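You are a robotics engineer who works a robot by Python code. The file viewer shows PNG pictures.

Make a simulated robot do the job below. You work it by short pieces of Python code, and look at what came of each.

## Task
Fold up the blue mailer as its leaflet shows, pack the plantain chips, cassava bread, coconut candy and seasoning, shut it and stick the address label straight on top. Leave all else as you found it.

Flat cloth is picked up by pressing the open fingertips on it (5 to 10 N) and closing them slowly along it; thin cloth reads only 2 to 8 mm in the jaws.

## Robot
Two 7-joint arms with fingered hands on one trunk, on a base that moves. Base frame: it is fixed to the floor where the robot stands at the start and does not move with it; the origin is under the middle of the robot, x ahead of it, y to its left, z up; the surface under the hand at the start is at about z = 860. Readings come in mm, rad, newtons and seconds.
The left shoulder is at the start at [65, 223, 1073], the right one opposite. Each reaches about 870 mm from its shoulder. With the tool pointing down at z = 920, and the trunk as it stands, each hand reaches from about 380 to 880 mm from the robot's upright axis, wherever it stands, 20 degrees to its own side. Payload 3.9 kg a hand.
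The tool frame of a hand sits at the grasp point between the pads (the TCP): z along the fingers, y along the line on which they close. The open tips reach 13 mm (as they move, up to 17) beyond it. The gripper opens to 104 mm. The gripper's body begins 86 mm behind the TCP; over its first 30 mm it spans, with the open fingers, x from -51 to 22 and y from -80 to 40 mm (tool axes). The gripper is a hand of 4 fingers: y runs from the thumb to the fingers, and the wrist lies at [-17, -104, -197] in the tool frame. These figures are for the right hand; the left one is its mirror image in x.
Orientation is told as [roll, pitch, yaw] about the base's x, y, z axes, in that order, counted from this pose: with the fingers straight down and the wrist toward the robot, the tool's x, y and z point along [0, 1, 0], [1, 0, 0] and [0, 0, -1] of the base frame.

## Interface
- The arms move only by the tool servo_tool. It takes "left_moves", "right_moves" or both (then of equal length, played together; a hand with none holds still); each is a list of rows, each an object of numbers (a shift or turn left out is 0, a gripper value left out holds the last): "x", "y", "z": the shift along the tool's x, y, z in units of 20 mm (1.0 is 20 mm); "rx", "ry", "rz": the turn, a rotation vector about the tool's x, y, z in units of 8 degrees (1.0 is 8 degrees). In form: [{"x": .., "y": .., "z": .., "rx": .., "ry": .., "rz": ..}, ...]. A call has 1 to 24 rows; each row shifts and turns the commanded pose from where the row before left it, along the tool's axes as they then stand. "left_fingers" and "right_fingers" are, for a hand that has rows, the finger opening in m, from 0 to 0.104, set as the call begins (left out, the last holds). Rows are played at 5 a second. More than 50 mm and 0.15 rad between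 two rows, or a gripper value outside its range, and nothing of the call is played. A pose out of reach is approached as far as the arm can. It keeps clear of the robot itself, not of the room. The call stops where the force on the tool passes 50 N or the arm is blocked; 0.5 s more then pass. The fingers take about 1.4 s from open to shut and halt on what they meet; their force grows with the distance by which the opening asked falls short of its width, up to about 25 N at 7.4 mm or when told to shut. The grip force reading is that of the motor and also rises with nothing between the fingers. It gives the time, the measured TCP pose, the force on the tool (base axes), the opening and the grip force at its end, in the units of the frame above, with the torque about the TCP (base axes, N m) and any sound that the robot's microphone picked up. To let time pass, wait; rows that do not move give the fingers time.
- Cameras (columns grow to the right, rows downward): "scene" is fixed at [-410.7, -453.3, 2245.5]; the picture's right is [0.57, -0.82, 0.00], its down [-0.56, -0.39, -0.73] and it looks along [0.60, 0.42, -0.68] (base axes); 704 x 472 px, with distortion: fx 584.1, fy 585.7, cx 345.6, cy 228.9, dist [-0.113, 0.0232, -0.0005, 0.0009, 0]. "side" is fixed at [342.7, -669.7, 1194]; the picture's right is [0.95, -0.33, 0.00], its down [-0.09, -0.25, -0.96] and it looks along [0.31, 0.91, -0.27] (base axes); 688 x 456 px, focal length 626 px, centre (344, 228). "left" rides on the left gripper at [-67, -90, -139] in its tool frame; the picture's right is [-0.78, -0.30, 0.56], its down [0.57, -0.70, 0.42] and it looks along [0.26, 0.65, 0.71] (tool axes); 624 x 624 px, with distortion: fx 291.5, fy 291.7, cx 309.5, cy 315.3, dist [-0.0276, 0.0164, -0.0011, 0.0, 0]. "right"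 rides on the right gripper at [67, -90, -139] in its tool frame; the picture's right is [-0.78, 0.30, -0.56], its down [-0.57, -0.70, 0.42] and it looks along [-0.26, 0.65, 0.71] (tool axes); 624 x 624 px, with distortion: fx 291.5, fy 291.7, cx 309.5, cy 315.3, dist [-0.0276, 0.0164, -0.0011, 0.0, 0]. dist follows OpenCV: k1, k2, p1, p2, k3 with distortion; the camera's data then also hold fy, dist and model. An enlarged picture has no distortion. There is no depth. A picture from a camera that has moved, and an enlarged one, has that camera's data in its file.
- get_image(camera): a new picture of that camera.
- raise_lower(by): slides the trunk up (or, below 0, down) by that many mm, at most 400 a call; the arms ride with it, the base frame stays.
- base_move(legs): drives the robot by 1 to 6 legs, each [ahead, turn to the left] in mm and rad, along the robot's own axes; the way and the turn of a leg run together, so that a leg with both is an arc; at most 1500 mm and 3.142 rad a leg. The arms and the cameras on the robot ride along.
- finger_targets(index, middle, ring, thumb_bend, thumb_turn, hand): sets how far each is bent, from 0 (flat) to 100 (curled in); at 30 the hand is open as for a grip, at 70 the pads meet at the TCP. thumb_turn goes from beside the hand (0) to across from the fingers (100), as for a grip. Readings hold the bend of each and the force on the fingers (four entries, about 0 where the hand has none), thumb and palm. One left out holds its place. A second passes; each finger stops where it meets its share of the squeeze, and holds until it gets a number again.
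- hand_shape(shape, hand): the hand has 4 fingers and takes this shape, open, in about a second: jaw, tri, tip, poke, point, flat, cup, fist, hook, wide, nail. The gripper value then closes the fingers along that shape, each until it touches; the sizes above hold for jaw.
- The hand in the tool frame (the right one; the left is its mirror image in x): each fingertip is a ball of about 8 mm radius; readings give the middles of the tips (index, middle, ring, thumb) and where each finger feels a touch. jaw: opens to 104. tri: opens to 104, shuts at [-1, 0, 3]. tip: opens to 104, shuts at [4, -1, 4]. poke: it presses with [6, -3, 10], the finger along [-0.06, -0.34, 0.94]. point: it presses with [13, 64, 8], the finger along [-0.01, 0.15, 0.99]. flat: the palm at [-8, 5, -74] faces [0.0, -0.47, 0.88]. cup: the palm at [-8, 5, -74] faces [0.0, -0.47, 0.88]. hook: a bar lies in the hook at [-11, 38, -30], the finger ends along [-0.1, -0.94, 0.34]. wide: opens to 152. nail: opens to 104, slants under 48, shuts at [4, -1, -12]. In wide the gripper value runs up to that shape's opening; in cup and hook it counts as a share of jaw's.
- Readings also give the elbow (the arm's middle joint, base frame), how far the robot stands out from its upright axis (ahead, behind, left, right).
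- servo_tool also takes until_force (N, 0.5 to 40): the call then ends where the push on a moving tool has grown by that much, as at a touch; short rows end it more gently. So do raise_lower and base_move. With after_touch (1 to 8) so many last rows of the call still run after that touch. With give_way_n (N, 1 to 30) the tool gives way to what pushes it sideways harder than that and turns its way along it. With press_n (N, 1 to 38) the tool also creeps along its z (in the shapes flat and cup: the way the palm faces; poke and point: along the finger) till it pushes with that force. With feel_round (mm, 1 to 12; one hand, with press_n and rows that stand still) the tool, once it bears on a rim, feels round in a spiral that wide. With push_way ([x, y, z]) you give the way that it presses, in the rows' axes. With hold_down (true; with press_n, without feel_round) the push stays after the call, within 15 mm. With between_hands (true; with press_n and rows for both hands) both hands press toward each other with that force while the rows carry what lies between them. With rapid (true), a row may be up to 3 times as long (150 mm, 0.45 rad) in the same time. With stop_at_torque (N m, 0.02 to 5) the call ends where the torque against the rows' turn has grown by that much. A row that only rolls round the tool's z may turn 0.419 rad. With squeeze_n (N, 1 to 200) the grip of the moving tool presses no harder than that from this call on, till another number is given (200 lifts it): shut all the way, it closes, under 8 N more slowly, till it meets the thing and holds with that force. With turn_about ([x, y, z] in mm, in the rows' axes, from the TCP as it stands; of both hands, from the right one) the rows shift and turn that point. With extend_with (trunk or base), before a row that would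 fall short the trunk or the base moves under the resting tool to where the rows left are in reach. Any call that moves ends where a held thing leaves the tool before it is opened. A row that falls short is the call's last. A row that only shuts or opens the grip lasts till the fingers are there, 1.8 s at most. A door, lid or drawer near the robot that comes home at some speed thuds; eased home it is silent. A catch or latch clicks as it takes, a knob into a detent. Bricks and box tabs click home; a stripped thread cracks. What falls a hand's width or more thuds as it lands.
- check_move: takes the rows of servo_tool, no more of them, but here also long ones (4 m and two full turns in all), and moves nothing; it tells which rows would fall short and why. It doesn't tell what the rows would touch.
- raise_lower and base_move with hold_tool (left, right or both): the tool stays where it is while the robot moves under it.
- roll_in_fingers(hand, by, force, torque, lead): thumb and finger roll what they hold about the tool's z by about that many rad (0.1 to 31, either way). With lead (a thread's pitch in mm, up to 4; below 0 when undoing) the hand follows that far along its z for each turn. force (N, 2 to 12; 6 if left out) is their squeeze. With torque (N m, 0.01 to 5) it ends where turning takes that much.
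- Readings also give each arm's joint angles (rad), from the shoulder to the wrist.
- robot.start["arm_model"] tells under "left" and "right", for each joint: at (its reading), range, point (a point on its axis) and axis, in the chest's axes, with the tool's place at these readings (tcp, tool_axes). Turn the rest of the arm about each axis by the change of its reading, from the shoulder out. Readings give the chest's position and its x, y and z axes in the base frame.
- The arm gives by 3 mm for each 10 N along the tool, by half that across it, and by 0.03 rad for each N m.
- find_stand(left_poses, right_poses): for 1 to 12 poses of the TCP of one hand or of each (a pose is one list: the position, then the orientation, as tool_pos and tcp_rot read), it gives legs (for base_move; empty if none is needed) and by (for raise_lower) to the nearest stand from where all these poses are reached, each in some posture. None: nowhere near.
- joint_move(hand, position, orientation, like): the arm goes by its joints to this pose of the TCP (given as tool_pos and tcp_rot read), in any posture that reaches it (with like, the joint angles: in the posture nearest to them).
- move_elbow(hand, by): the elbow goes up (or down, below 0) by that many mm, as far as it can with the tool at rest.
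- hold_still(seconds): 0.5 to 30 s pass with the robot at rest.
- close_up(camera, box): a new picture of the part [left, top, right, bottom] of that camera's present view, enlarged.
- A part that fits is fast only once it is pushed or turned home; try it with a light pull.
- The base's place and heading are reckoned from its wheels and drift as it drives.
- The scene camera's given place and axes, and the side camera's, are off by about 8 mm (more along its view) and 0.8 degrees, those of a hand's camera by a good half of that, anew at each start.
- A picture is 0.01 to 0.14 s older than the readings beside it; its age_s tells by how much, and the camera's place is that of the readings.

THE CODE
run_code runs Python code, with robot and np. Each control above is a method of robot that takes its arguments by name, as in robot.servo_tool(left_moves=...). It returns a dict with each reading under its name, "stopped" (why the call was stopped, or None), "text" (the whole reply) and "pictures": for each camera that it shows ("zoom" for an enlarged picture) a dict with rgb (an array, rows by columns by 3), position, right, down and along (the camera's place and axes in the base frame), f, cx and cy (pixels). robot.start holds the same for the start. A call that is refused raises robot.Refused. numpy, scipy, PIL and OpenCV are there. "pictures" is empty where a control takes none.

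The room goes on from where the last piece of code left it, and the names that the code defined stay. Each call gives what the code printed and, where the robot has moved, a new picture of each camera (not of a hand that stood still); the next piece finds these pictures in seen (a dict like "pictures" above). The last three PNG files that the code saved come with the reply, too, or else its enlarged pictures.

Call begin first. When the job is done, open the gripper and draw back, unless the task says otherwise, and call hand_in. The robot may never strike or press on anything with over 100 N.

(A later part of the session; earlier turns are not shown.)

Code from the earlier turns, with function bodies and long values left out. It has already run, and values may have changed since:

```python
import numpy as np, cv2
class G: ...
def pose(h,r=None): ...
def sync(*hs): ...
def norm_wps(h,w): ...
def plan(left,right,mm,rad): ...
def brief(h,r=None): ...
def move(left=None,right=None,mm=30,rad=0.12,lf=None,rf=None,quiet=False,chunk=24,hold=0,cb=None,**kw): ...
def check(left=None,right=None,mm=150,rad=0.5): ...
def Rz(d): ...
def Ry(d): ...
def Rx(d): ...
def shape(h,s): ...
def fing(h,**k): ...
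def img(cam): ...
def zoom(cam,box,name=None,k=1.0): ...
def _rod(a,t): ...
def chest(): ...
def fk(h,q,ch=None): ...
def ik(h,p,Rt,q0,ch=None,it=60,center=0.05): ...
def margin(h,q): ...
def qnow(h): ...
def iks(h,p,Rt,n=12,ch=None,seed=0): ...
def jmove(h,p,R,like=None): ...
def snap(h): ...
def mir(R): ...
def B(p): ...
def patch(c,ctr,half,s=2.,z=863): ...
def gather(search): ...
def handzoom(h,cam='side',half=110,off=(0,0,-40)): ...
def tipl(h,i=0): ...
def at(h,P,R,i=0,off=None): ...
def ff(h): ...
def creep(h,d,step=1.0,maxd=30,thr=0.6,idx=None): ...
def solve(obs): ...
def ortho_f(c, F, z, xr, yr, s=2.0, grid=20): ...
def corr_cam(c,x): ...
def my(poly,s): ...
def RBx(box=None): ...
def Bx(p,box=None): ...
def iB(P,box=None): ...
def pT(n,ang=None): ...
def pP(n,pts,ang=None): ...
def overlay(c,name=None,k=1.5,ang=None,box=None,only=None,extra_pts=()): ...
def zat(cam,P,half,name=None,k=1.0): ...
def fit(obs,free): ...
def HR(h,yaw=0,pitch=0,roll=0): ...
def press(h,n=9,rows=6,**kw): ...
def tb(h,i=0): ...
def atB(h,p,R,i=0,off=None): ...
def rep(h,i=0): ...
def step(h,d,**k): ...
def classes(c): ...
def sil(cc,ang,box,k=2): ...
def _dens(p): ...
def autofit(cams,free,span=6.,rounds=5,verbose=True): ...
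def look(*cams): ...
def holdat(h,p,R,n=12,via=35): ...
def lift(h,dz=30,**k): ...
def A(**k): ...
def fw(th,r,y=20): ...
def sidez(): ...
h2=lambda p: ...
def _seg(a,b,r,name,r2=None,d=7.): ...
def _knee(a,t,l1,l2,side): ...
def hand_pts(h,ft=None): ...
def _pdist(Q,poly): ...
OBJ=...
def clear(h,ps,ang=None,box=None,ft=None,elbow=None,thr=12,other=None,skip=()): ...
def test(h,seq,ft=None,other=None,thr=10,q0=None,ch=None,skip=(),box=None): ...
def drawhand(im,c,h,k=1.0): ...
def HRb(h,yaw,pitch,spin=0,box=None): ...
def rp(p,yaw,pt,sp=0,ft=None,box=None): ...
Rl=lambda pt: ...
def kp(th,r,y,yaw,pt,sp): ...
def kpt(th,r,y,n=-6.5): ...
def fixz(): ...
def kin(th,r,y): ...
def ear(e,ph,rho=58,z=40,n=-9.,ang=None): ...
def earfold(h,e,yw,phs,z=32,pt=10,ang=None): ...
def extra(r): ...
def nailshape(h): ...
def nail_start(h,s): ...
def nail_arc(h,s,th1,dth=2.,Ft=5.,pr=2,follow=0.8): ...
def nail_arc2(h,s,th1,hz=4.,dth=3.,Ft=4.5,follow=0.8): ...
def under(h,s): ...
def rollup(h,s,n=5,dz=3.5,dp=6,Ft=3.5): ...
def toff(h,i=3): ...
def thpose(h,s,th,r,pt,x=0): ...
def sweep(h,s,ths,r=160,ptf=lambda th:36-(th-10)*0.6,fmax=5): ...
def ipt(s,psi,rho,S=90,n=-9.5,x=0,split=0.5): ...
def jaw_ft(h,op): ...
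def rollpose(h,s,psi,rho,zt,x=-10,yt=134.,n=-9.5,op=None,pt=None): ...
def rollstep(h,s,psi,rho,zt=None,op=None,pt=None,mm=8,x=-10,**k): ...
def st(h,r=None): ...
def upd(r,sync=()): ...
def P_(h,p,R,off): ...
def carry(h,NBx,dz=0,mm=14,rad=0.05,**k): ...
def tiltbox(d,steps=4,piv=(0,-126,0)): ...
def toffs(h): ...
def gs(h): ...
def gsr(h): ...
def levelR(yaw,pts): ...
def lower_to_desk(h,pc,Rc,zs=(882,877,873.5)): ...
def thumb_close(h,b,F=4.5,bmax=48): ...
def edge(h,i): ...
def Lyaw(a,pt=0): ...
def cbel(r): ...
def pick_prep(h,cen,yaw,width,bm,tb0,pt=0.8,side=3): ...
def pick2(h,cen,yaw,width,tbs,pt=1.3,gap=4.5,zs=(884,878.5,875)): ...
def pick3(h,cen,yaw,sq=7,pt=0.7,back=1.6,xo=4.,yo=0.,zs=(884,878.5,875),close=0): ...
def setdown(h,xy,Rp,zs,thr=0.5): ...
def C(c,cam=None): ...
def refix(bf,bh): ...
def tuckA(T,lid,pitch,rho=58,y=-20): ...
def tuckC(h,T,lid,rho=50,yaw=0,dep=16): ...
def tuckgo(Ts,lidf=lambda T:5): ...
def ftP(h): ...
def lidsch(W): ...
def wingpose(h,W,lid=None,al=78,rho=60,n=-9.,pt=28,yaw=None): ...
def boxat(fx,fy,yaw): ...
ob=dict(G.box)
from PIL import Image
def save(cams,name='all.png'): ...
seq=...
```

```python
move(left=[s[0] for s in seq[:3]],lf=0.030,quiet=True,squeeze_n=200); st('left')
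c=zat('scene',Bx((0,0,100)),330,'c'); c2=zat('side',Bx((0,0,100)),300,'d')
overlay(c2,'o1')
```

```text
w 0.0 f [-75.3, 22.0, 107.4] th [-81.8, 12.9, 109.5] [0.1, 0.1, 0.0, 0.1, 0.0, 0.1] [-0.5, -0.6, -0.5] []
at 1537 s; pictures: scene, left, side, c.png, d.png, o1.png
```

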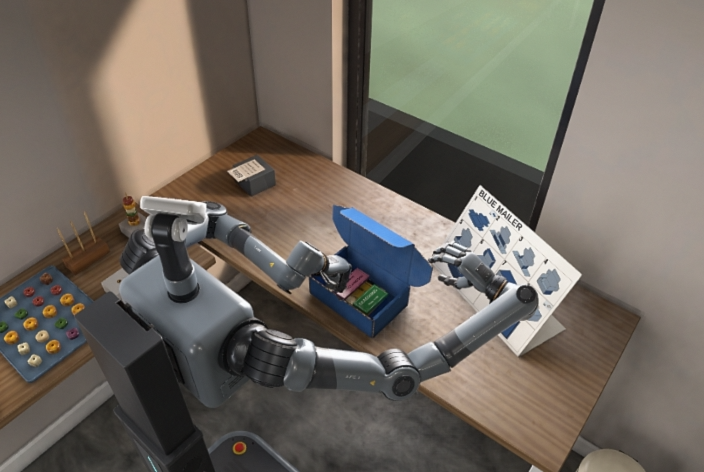

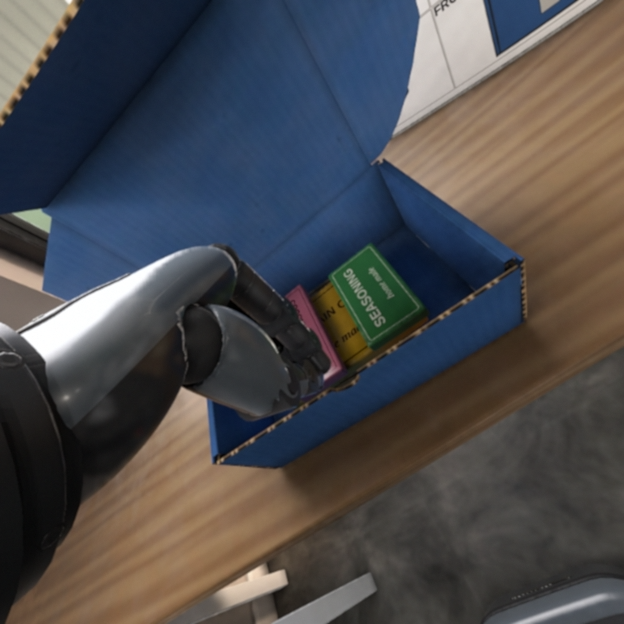

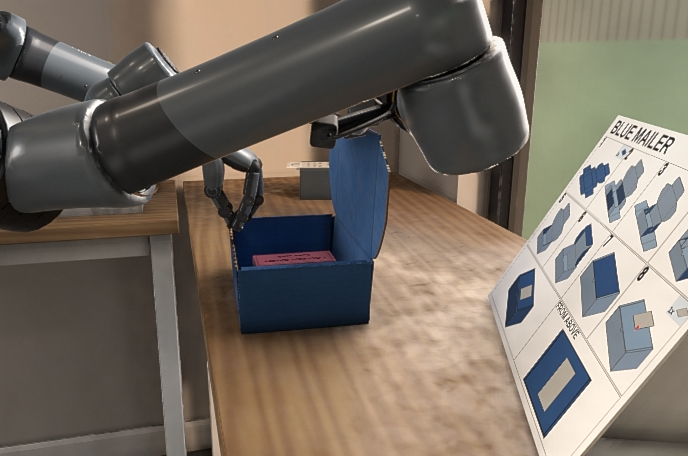

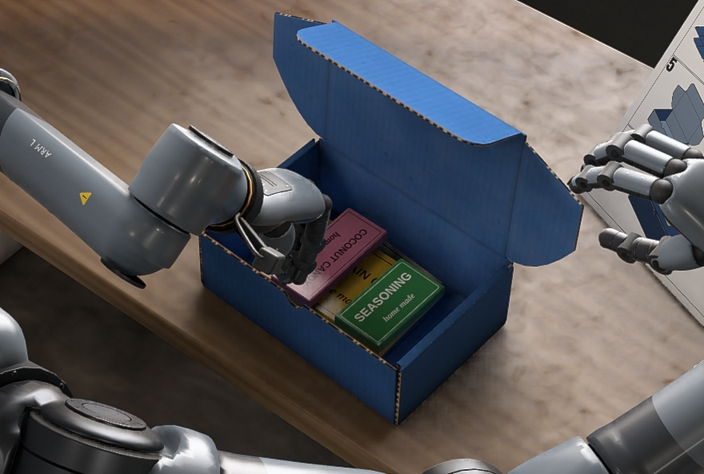

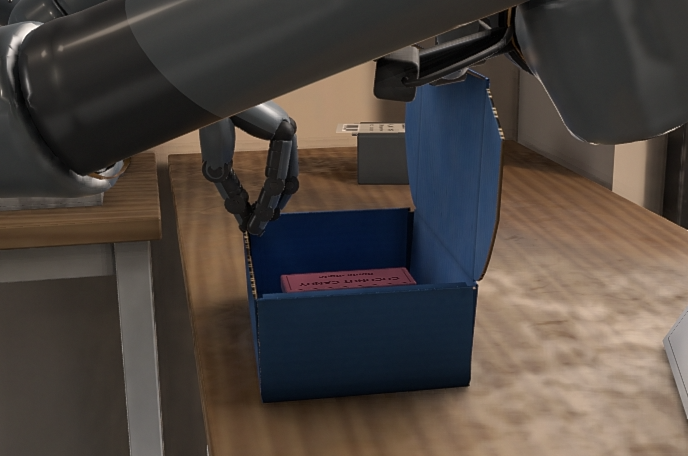

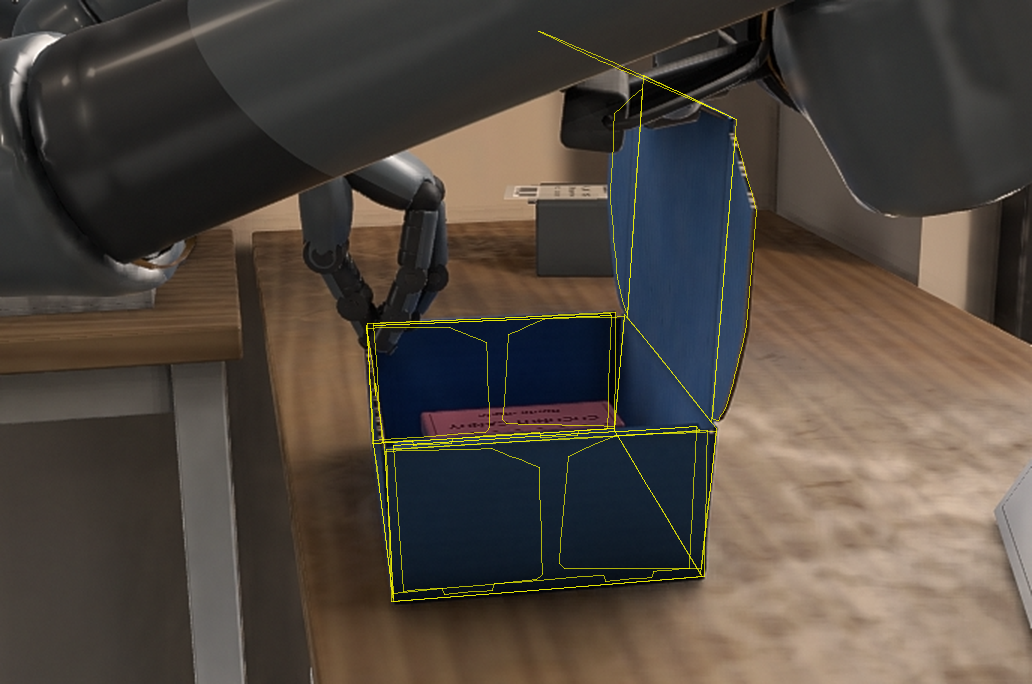

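```python
move(left=(G.cmd['left'][0],None),lf=30,hold=5,quiet=True); st('left')
r=move(left=(Bx((-82,12,65)),None),mm=10,quiet=True,until_force=3); print(r['stopped']); sync('left') if r['stopped'] else None; st('left')
if not r['stopped']:
    move(left=(G.cmd['left'][0],None),lf=0,hold=7,quiet=True,squeeze_n=20); st('left')
c2=zat('side',Bx((0,0,100)),300,'d')
```

```text
w 28.4 f [-61.4, 20.4, 106.6] th [-108.1, 10.8, 107.4] [0.1, 0.0, 0.0, 0.0, 0.0, 0.0] [-0.3, 0.2, 0.3] [] 
None
w 28.7 f [-61.4, 22.4, 60.9] th [-108.0, 12.7, 61.7] [0.0, 0.0, 0.1, 0.0, 0.0, 0.0] [-0.3, -0.0, 0.2] [] 
w 0.1 f [-78.5, 23.1, 59.8] th [-93.5, 11.8, 61.0] [11.1, 5.0, 3.6, 0.0, 19.1, 0.2] [0.3, -1.2, -0.4] []
at 1543 s; pictures: scene, left, side, d.png
```

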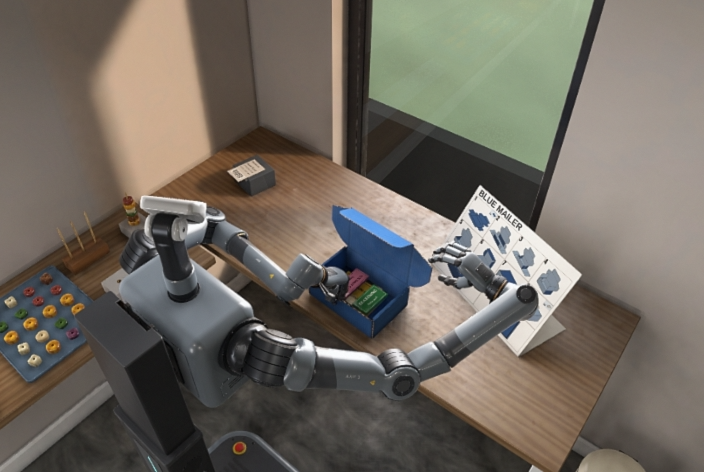

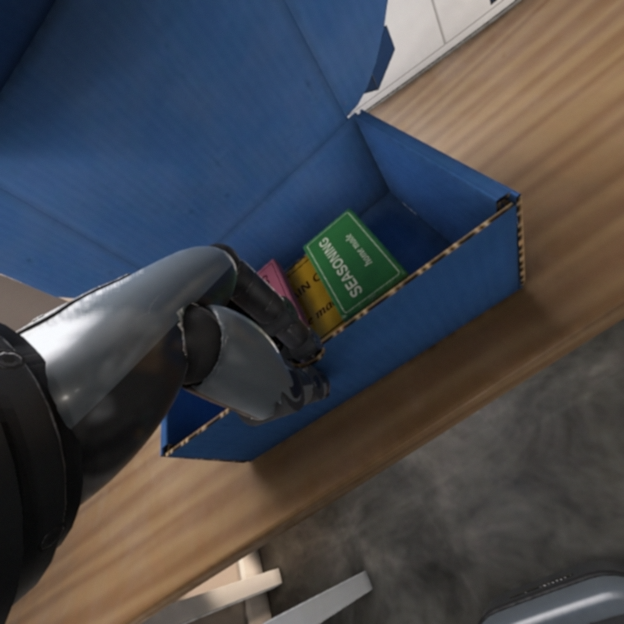

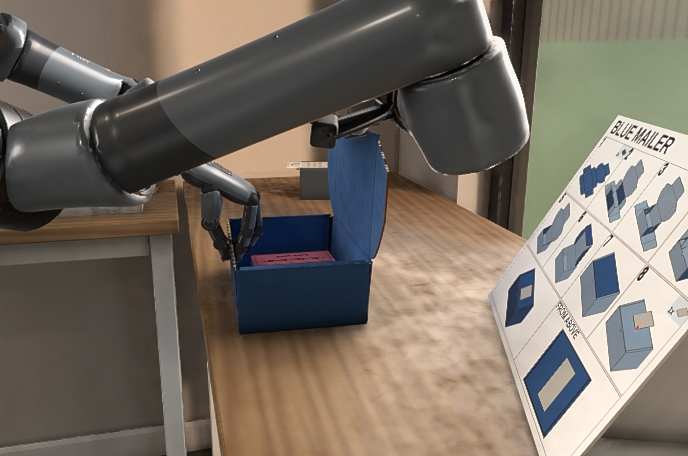

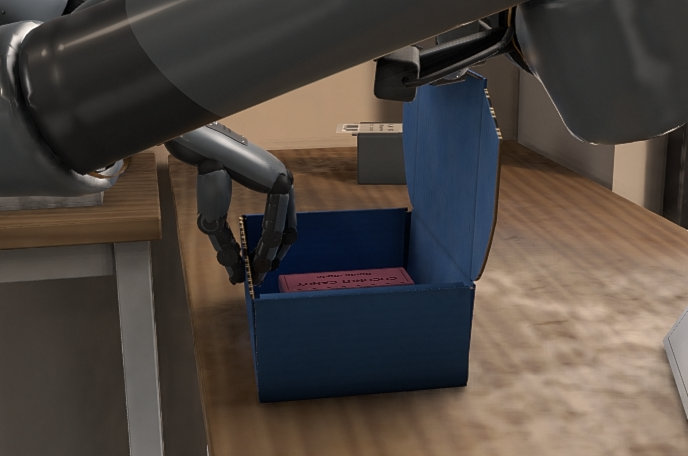

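```python
b=Bx((-3,0,0)); G.box.update(x=float(b[0]),y=float(b[1]))
old=dict(G.box); NB=boxat(488,185,-27); print(NB)
G.box=dict(NB)
seq=[]
for W in [-25,-12,0,15,30,45,60,75,90,105,115]:
    ps,a=wingpose('right',W,pt=22); seq.append((ps,a,f'W{W}'))
    print(W,np.round(ps[0]),np.round(iB(ps[0]+ps[1]@ftP('right')[0])))
pl=(Bx(np.array([-82,12,65.])+[3,0,0]),HR('left',0,0))
test('right',seq,ft=ftP('right'),other=pl)
test('left',[(pl,A(),'hold')],ft=jaw_ft('left',0))
G.box=old
print(pose('right')[0], G.st['right_elbow'],G.st['right_joint angles'])
print(OBJ.keys() if isinstance(OBJ,dict) else OBJ)
```

```text
{'x': 561.0625349834462, 'y': 147.77277902135717, 'yaw': -27.0}
-25 [ 603. -114.  995.] [ 126. -162.  159.]
-12 [ 590. -114.  996.] [ 114. -168.  160.]
0 [ 577. -111.  997.] [ 101. -171.  161.]
15 [549. -99. 997.] [  74. -172.  160.]
30 [526. -85. 992.] [  51. -168.  155.]
45 [516. -73. 991.] [  40. -160.  154.]
60 [513. -60. 993.] [  34. -149.  157.]
75 [515. -46. 996.] [  31. -136.  160.]
90 [520. -32. 999.] [  30. -120.  163.]
105 [ 528.  -18. 1001.] [  32. -105.  165.]
115 [ 535.  -11. 1002.] [ 36. -94. 165.]
W-25 m0.29(j6) WR/idxM:-4 WR/idxP:-4 WR/idxD:-2
W-12 m0.33(j6) WR/idxD:-1 WR/idxM:-1 WR/idxTip:0
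W0 m0.36(j6) WR/idxD:0 WR/idxM:0 WR/idxTip:0
W15 m0.45(j6) WR/idxTip:0 WR/idxD:2 WR/idxM:4
W30 m0.52(j6) WR/idxTip:0 WR/idxD:3 WR/idxM:6
W45 m0.58(j6) WR/idxTip:0 WR/idxD:3 WR/idxM:6
W60 m0.62(j6) WR/idxTip:0 WR/idxD:2 WR/idxM:5
W75 m0.66(j6) WR/idxTip:0 WR/idxD:2 WR/idxM:4
W90 m0.70(j6) WR/idxTip:0 WR/idxD:2 WR/idxM:4
W105 m0.71(j4) WR/idxTip:0 WR/idxD:2 WR/idxM:4
W115 m0.71(j4) WR/idxTip:0 WR/idxD:2 WR/idxM:4
hold m0.45(j4) F/thTip:0 F/thD:1 F/thM:5
[ 545.6  -75.9 1156.6] [241.7, -138.8, 1115.7] [0.782, 0.78, 0.255, 0.948, 2.297, -1.925, -1.089]
dict_keys(['disp', 'label', 'desk', 'table2', 'skew1', 'skew2'])
at 1543 s; pictures: none, as the robot has not moved
```

```python
R1=seq[0][0][1]
print(check(right=[(np.array([570,-150,1140.]),HR('right',92,40)),(np.array([600,-160,1080.]),R1)])[:200])
move(right=[(np.array([570,-150,1140.]),HR('right',92,40)),(np.array([600,-160,1080.]),R1)],quiet=True); st('right')
shape('right','point')
carry('left',NB)
print(G.st['right_elbow'],G.st['right_joint angles'])
c=zat('scene',Bx((0,0,130)),380); c2=zat('side',Bx((0,0,130)),330)
autofit([c,c2],['x','y','yaw','lid','WR'])
overlay(c,'o1');overlay(c2,'o2')
```

```text
right hand would fall short: row 1, 2 (row 1: joint 6 at its end (1 is at the shoulder); short by 23.0 mm and 0.087 rad; no clear posture reaches the last pose from here; it does with the base 100.0 m
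  **  1544.7 {'right hand out of reach, approached as far as the arm can': 'row 3 (row 3: joint 6 at its end (1 is at the shoulder); short by 26.0 mm and 0.105 rad)'} []
w 43.7 f [64.6, -256.9, 304.1] th [55.4, -301.0, 261.6] [0.0, 0.1, 0.1, 0.0, 0.0, 0.1] [-0.4, 0.1, -0.8] ['right hand out of reach, approached as far as the arm can: row 3 (row 3: joint 6 at its end (1 is at the shoulder); short by 26.0 mm and 0.105 rad)'] 
w 0.1 f [-76.4, 22.6, 60.5] th [-88.3, 9.4, 62.8] [15.7, 2.5, 0.1, 0.1, 18.9, 0.1] [-0.6, -0.4, 2.6] [] 
[269.4, -149.3, 1218.7] [1.145, 0.988, -0.377, 0.485, 2.423, -2.005, -1.41]
fit {'x': 568.9, 'y': 159.8, 'yaw': -14.6, 'lid': 0.4, 'WR': 7.1}
at 1549 s; pictures: scene, right, left, side, o1.png, o2.png
```

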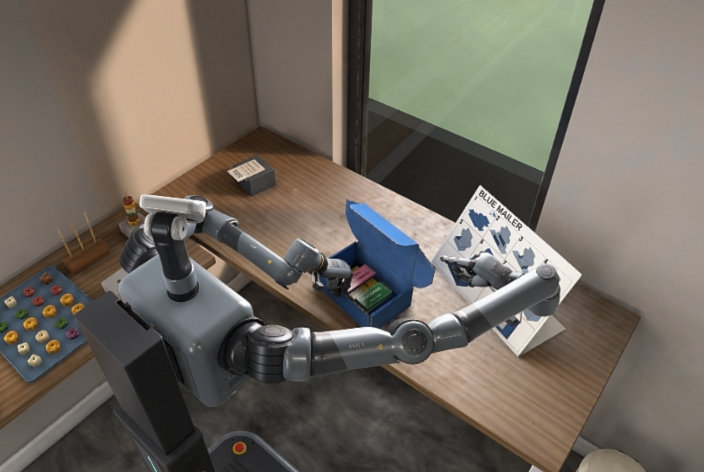

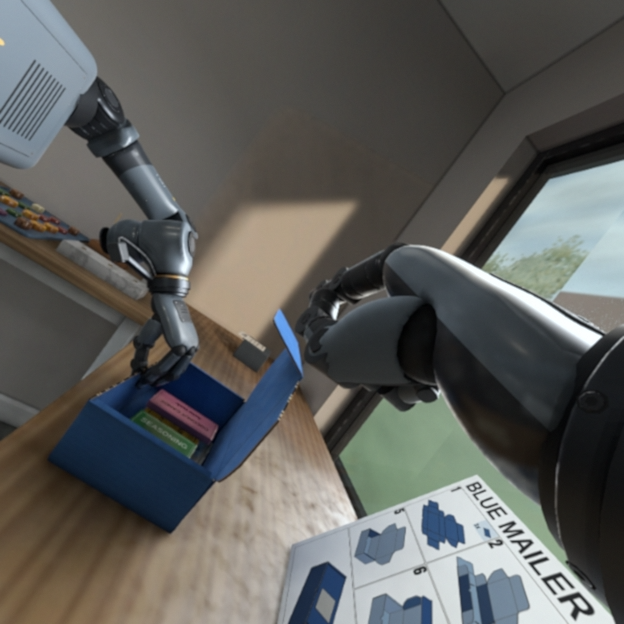

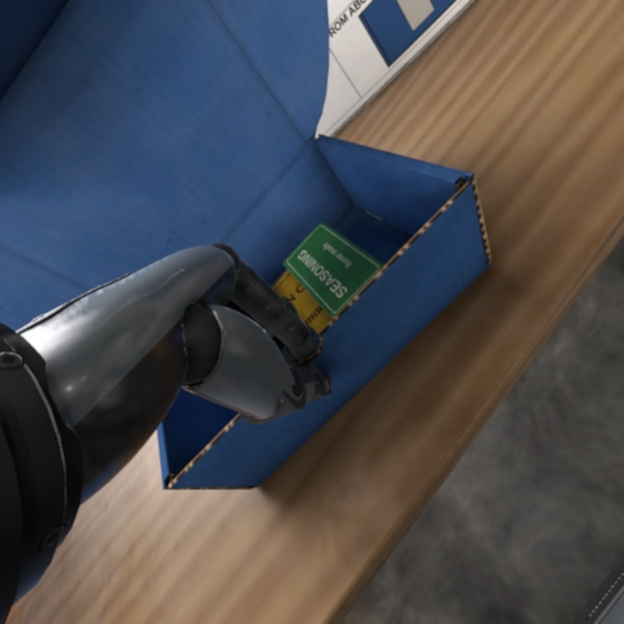

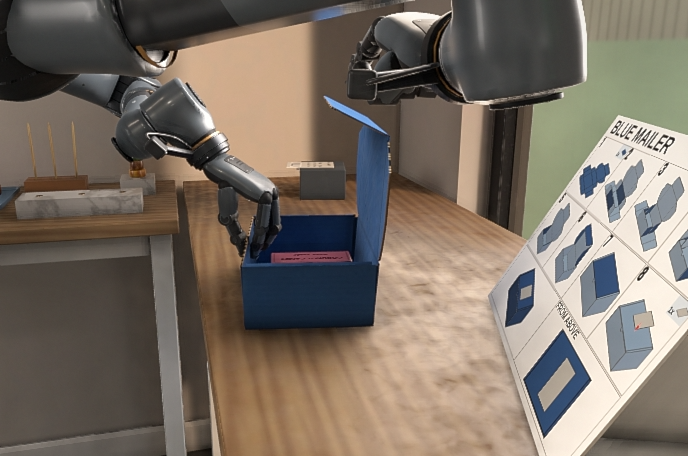

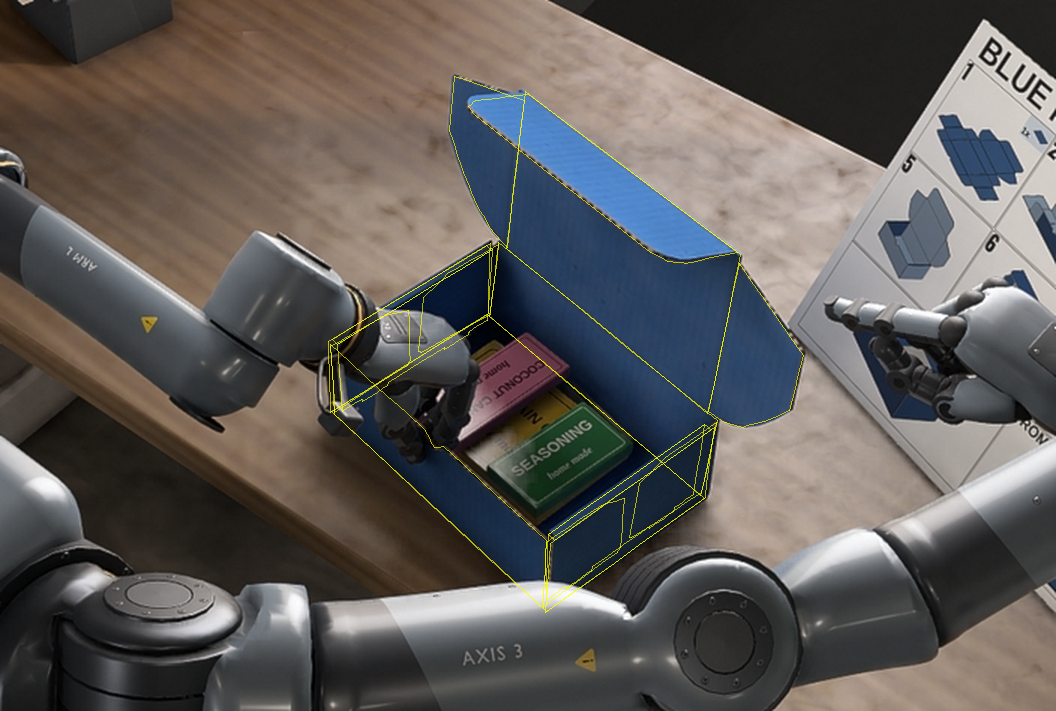

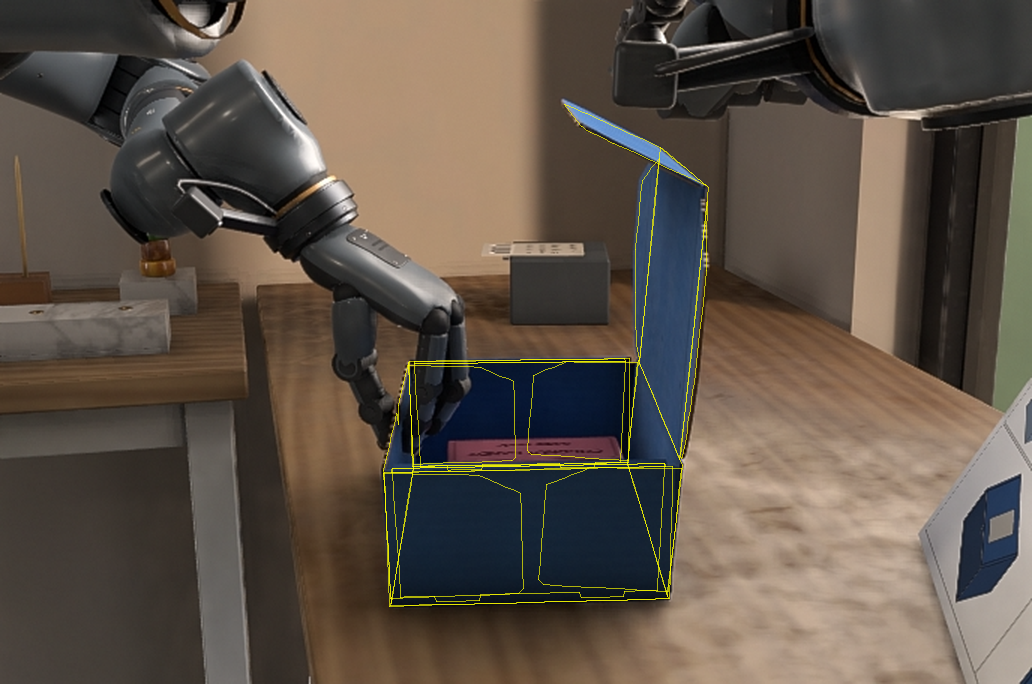

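```python
sync('right'); pR,RR=pose('right'); print(np.round(pR), np.round(RR,2))
pl=G.cmd['left'][0].copy(); Rl=G.cmd['left'][1].copy()
move(left=(pl,Rz(-13)@Rl),rad=0.04,quiet=True,squeeze_n=200,lf=0); st('left')
move(left=(pl,Rl),rad=0.04,quiet=True); st('left')
G.box=dict(NB)
c=zat('scene',Bx((0,0,130)),380); c2=zat('side',Bx((0,0,130)),330)
autofit([c,c2],['x','y','yaw','lid','WR'])
overlay(c,'o1')
for tgt in [[(np.array([590,-130,1060.]),R1)],[(np.array([560,-110,1120.]),R1),(np.array([600,-130,1030.]),R1)]]:
    print(check(right=tgt)[:300])
```

```text
[ 564. -123. 1146.] [[-1.    0.06  0.06]
 [ 0.08  0.69  0.72]
 [ 0.    0.72 -0.69]]
w 0.1 f [-73.5, 24.3, 61.1] th [-88.4, 16.7, 62.8] [25.0, 1.2, 0.1, 0.0, 25.9, 0.0] [0.3, 1.8, 2.5] [] 
w 0.1 f [-75.6, 23.6, 59.6] th [-88.7, 15.6, 60.9] [19.6, 4.3, 1.8, 0.0, 25.8, 0.1] [-0.5, 0.2, 2.6] [] 
fit {'x': 568.6, 'y': 159.8, 'yaw': -14.6, 'lid': 0.4, 'WR': 6.7}
every row is in reach
right fingertips at the last pose, as now bent (base frame): [[586.0, -74.0, 1080.0], [596.0, -160.0, 1110.0], [614.0, -167.0, 1113.0], [574.0, -110.0, 1096.0]]
every row is in reach
right fingertips at the last pose, as now bent (base frame): [[596.0, -74.0, 1050.0], [606.0, -159.0, 1080.0], [624.0, -167.0, 1083.0], [583.0, -110.0, 1066.0]]
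at 1552 s; pictures: scene, side, o1.png
```

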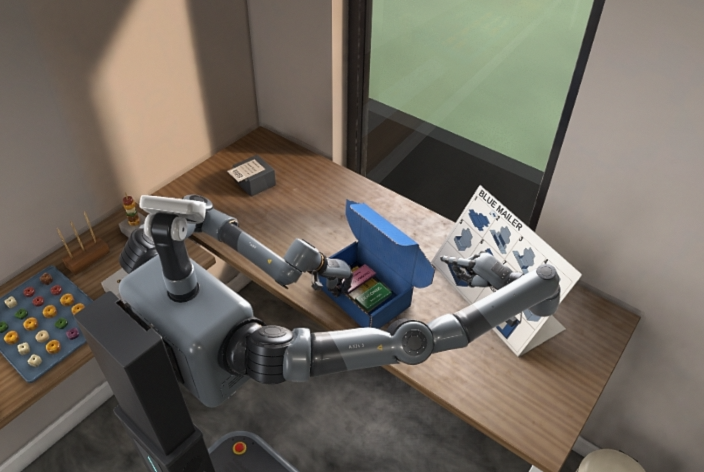

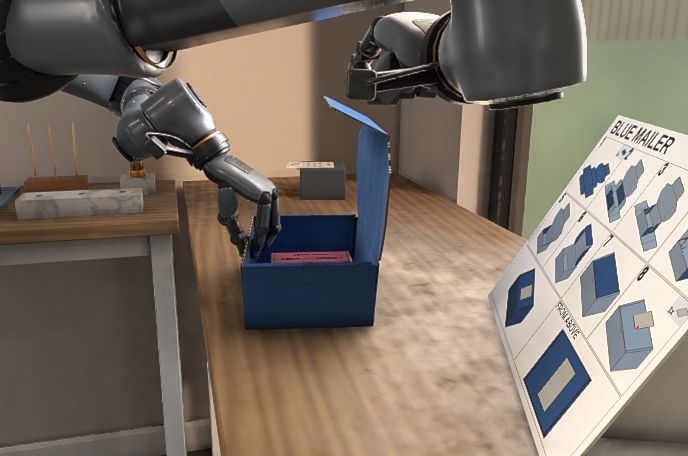

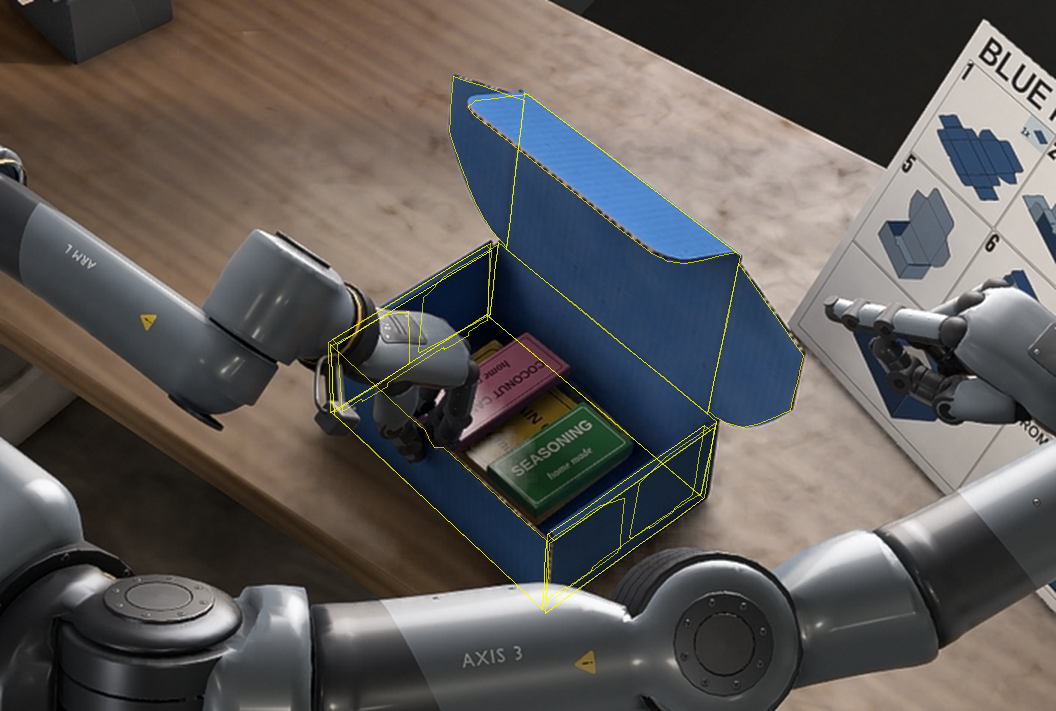

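```python
cur=dict(G.box); print(Bx((-82,0,0)))
for nb in [cur,boxat(495,212,-26)]:
    G.box=dict(nb); print(nb)
    seq=[]
    for W in [-15,0,30,60,90,115]:
        ps,a=wingpose('right',W,pt=22); seq.append((ps,a,f'W{W}'))
    test('right',seq,ft=ftP('right'),other=(Bx((-79,12,65)),HR('left',0,0)),skip=('WR',))
G.box=cur
```

```text
[489.21940941 180.47708834 860.        ]
{'x': 568.5625349834462, 'y': 159.77277902135717, 'yaw': -14.625}
W-15 UNREACH 46 4 
W0 UNREACH 35 4 
W30 m0.35(j6) 
W60 m0.48(j6) 
W90 m0.55(j6) 
W115 m0.60(j6) 
{'x': 568.7011117965317, 'y': 176.05356596329565, 'yaw': -26.0}
W-15 m0.36(j6) 
W0 m0.39(j6) 
W30 m0.55(j6) 
W60 m0.65(j6) 
W90 m0.72(j4) 
W115 m0.70(j4)
at 1552 s; pictures: none, as the robot has not moved
```

```python
step('left',(0,0,0.8)); st('left')
p=G.cmd['left'][0]+Rz(-20)@np.array([0,28,0.])
move(left=(p,None),mm=6,quiet=True); st('left')
G.box=boxat(498,207,-24)
c=zat('scene',Bx((0,0,130)),380); c2=zat('side',Bx((0,0,130)),330)
autofit([c,c2],['x','y','yaw','lid','WR'])
overlay(c,'o1'); print(Bx((-82,0,0)))
```

```text
w 0.1 f [-75.2, 23.7, 59.6] th [-88.3, 15.7, 60.9] [19.6, 4.2, 1.7, 0.1, 25.7, 0.1] [0.5, 1.1, 2.8] [] 
w 0.1 f [-73.3, 52.1, 60.4] th [-88.2, 45.1, 61.3] [16.4, 3.8, 5.5, 0.1, 25.8, 0.0] [-0.6, -1.3, -0.1] [] 
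fit {'x': 573.7, 'y': 178.5, 'yaw': -21.4, 'lid': 0.4, 'WR': 0.7}
[497.30110288 208.40917626 860.        ]
at 1553 s; pictures: scene, left, side, o1.png
```

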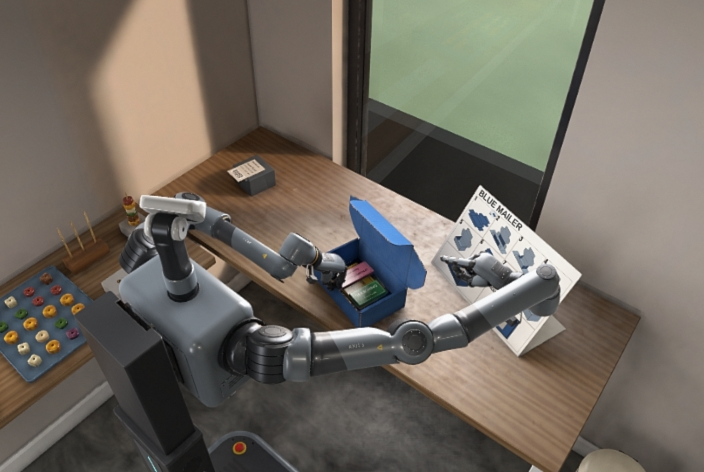

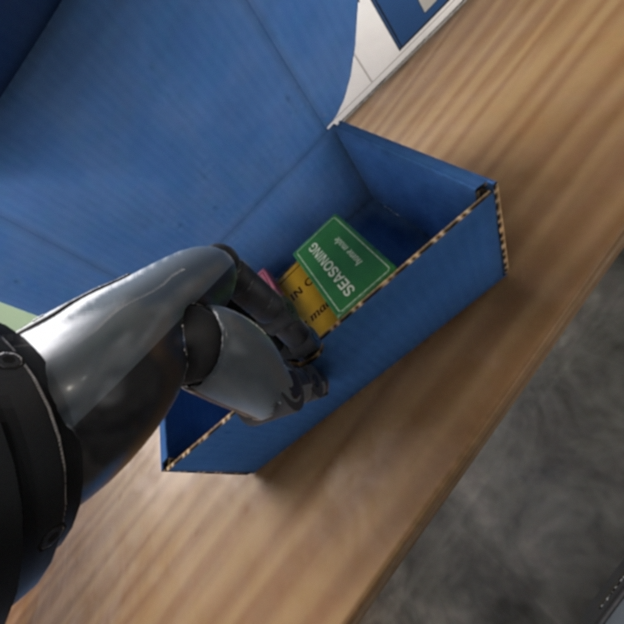

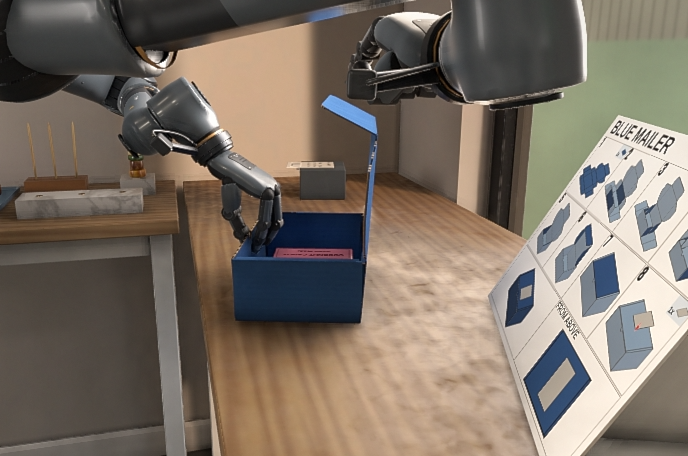

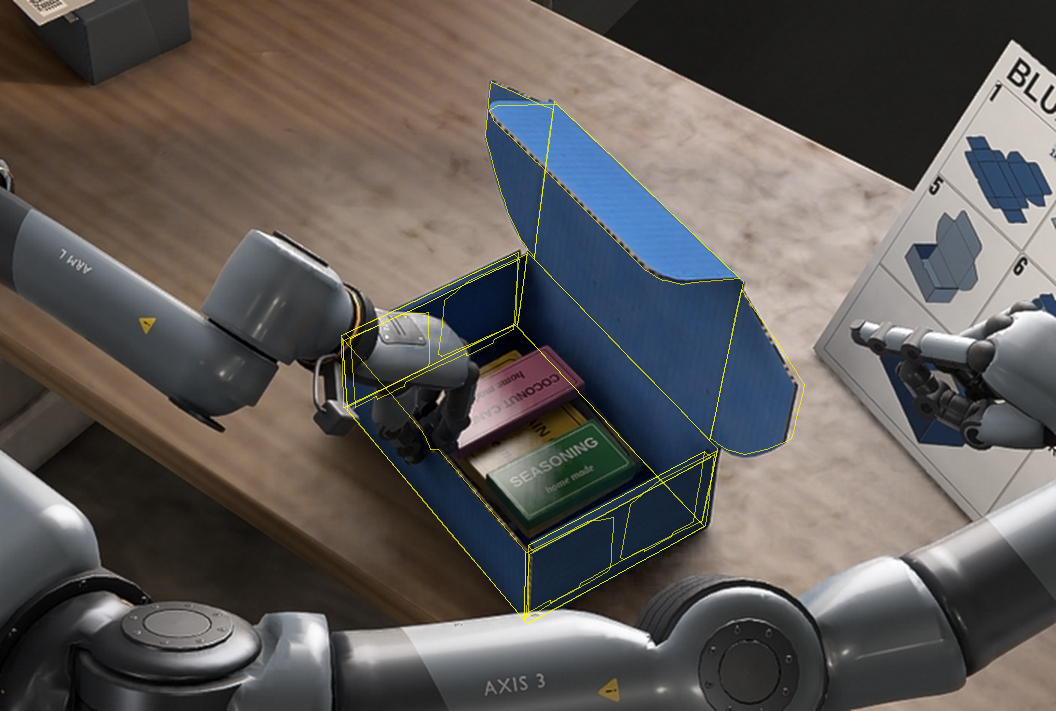

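```python
G.ang['WR']=6.5
p=G.cmd['left'][0]+Rz(-24)@np.array([-12,16,0.])
move(left=(p,None),mm=6,quiet=True); st('left')
def Fz(h): return G.st[h+'_wrist_force'][2]
for i in range(8):
    step('left',(0,0,-1.5),hold=1); st('left')
    if Fz('left')>12: break
G.box=boxat(493,228,-25)
c=zat('scene',Bx((0,0,130)),380); c2=zat('side',Bx((0,0,130)),330)
autofit([c,c2],['x','y','yaw','lid'])
overlay(c,'o1'); print(Bx((-82,0,0)))
ps,a=wingpose('right',-12,pt=22)
pre=(ps[0]+RBx()@np.array([12,-45,30.]),ps[1]); pre2=(ps[0]+RBx()@np.array([12,0,0.]),ps[1])
test('right',[(pre,A(),'pre'),(pre2,A(),'pre2'),(ps,A(),'ps')],ft=ftP('right'))
print(check(right=[pre,pre2])[:200])
```

```text
w 0.1 f [-85.1, 40.1, 60.5] th [-99.2, 31.4, 62.3] [15.1, 3.5, 7.3, 0.1, 24.4, 0.1] [1.0, -0.8, 1.9] [] 
w 0.1 f [-85.9, 40.4, 60.2] th [-99.1, 31.4, 62.2] [15.3, 3.1, 7.3, 0.0, 24.6, 0.2] [0.4, -2.0, 4.9] [] 
w 0.1 f [-85.9, 40.4, 60.2] th [-99.1, 31.4, 62.2] [15.2, 3.1, 8.0, 0.0, 23.6, 0.0] [2.1, -2.0, 4.6] [] 
w 0.1 f [-85.8, 40.4, 60.2] th [-99.9, 31.9, 61.4] [15.4, 3.1, 8.2, 0.0, 24.5, 0.0] [2.0, -1.5, 7.7] [] 
w 0.1 f [-85.7, 40.4, 60.0] th [-99.9, 31.8, 61.2] [15.6, 3.0, 8.2, 0.1, 25.3, 0.1] [0.8, 0.1, 10.6] [] 
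w 0.1 f [-87.1, 40.1, 59.9] th [-100.4, 30.4, 61.3] [16.8, 2.6, 8.6, 0.0, 26.6, 0.1] [0.4, 0.4, 12.0] [] 
w 0.1 f [-87.1, 40.1, 59.7] th [-100.4, 30.4, 61.0] [17.0, 2.7, 8.7, 0.1, 27.0, 0.1] [0.9, 0.4, 14.6] [] 
fit {'x': 568.1, 'y': 195.6, 'yaw': -23.9, 'lid': 0.4}
[493.08392568 228.78419817 860.        ]
pre m0.19(j6) 
pre2 m0.28(j6) 
ps m0.35(j6) 
every row is in reach
right fingertips at the last pose, as now bent (base frame): [[615.0, -13.0, 1016.0], [629.0, -98.0, 1046.0], [648.0, -105.0, 1049.0], [604.0, -50.0, 1032.0]]
at 1558 s; pictures: scene, left, side, o1.png
```

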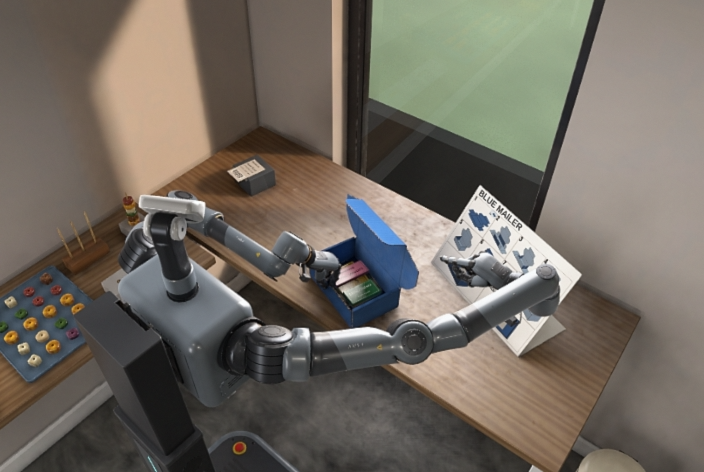

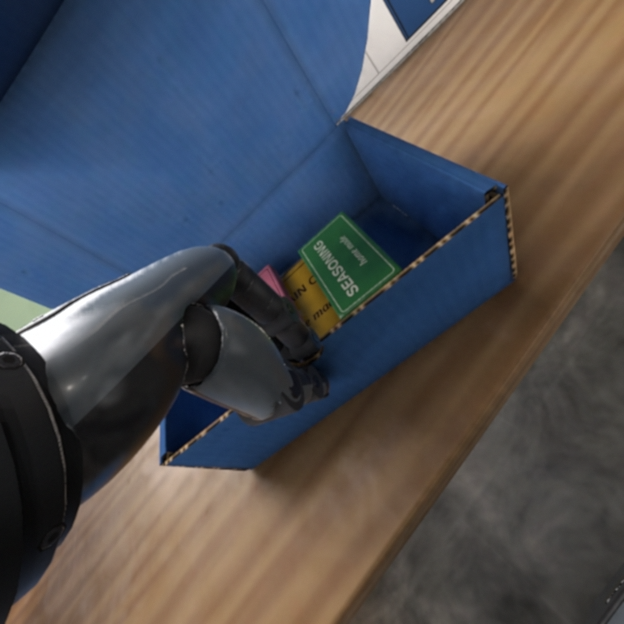

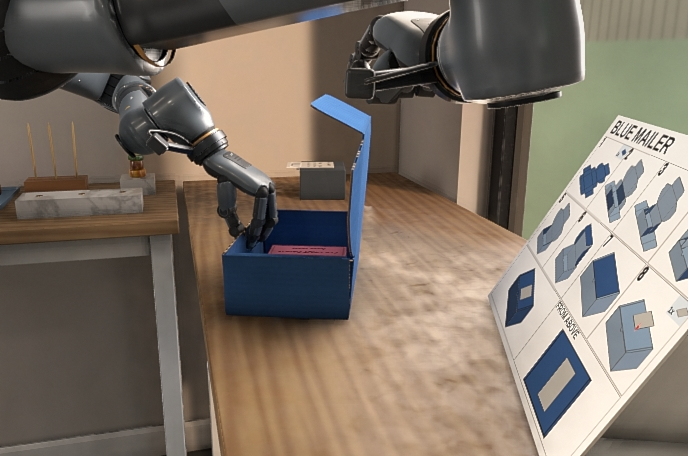

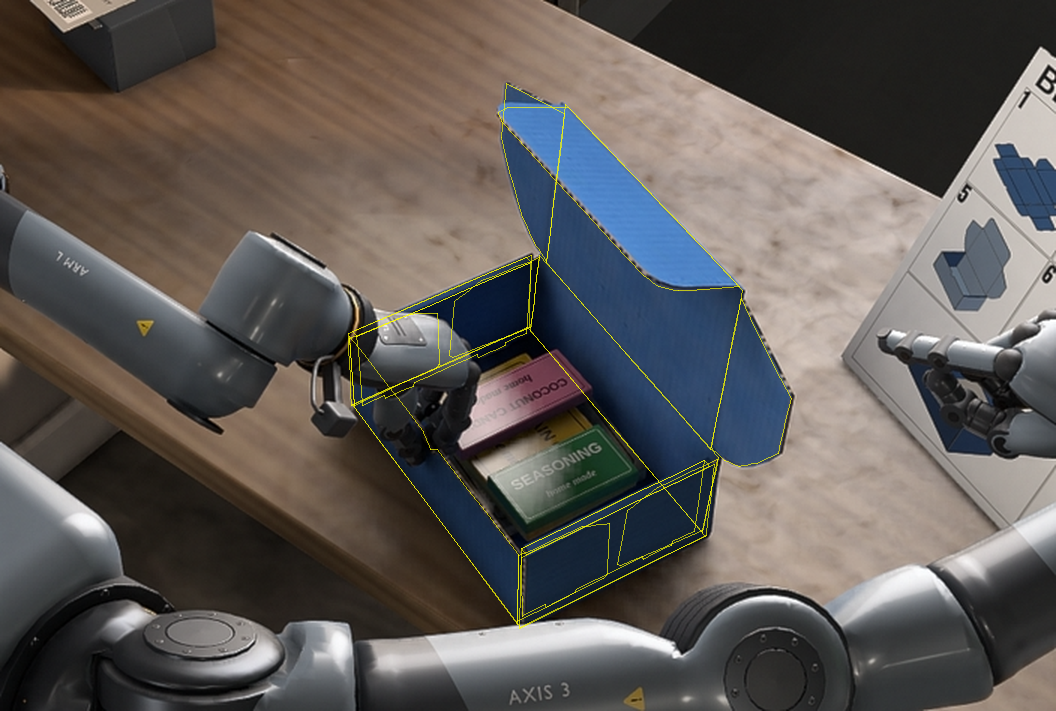

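```python
move(right=[pre,pre2],quiet=True); st('right')
def wstep(h,W,pt=22,**k):
    ps,a=wingpose(h,W,pt=pt,**k); move(**{h:ps},mm=6,rad=0.04,quiet=True,hold=1)
    o='left' if h=='right' else 'right'
    print(W,'tip',np.round(iB(np.array(G.st[h+'_fingertips'][0])),0),'ff',np.round(G.st[h+'_finger forces'],1)[:5] if not isinstance(G.st[h+'_finger forces'],dict) else G.st[h+'_finger forces'],'F',np.round(RBx().T@G.st[h+'_wrist_force'],1),'Fo',np.round(RBx().T@G.st[o+'_wrist_force'],1))
    return a
for W in [-10,0,10,20,30]: a=wstep('right',W)
G.ang.update(lid=a['lid'],WR=a['WR'])
c=zat('scene',Bx((0,0,130)),380); c2=zat('side',Bx((0,0,130)),330)
autofit([c,c2],['x','y','yaw','lid','WR'])
overlay(c,'o1'); overlay(c2,'o2')
```

```text
w 0.0 f [176.7, -244.3, 185.6] th [134.5, -211.2, 171.6] [0.0, 0.0, 0.0, 0.0, 0.1, 0.0] [0.7, 0.5, -0.3] [] 
-10 tip [-453. -351. -856.] ff [0.1 0.  0.  0.  0. ] F [0.  0.  0.2] Fo [ 0.3  0.5 13.8]
0 tip [-453. -351. -856.] ff [0.  0.  0.  0.  0.1] F [-0.1 -0.2  1. ] Fo [ 0.7  1.  13.4]
10 tip [-454. -346. -863.] ff [1.1 0.  0.  0.1 0.1] F [ 1.7 -1.1 -0.4] Fo [-0.6  0.9 15. ]
20 tip [-454. -347. -861.] ff [1.6 0.  0.  0.  0.1] F [ 1.7 -1.   0.5] Fo [ 0.3  1.5 14.7]
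30 tip [-454. -346. -862.] ff [2.2 0.1 0.1 0.1 0.1] F [ 2.6 -0.2  0.3] Fo [-0.3  1.2 13.6]
fit {'x': 567.7, 'y': 196.3, 'yaw': -23.3, 'lid': 17.1, 'WR': 31.5}
at 1566 s; pictures: scene, right, side, o1.png, o2.png
```

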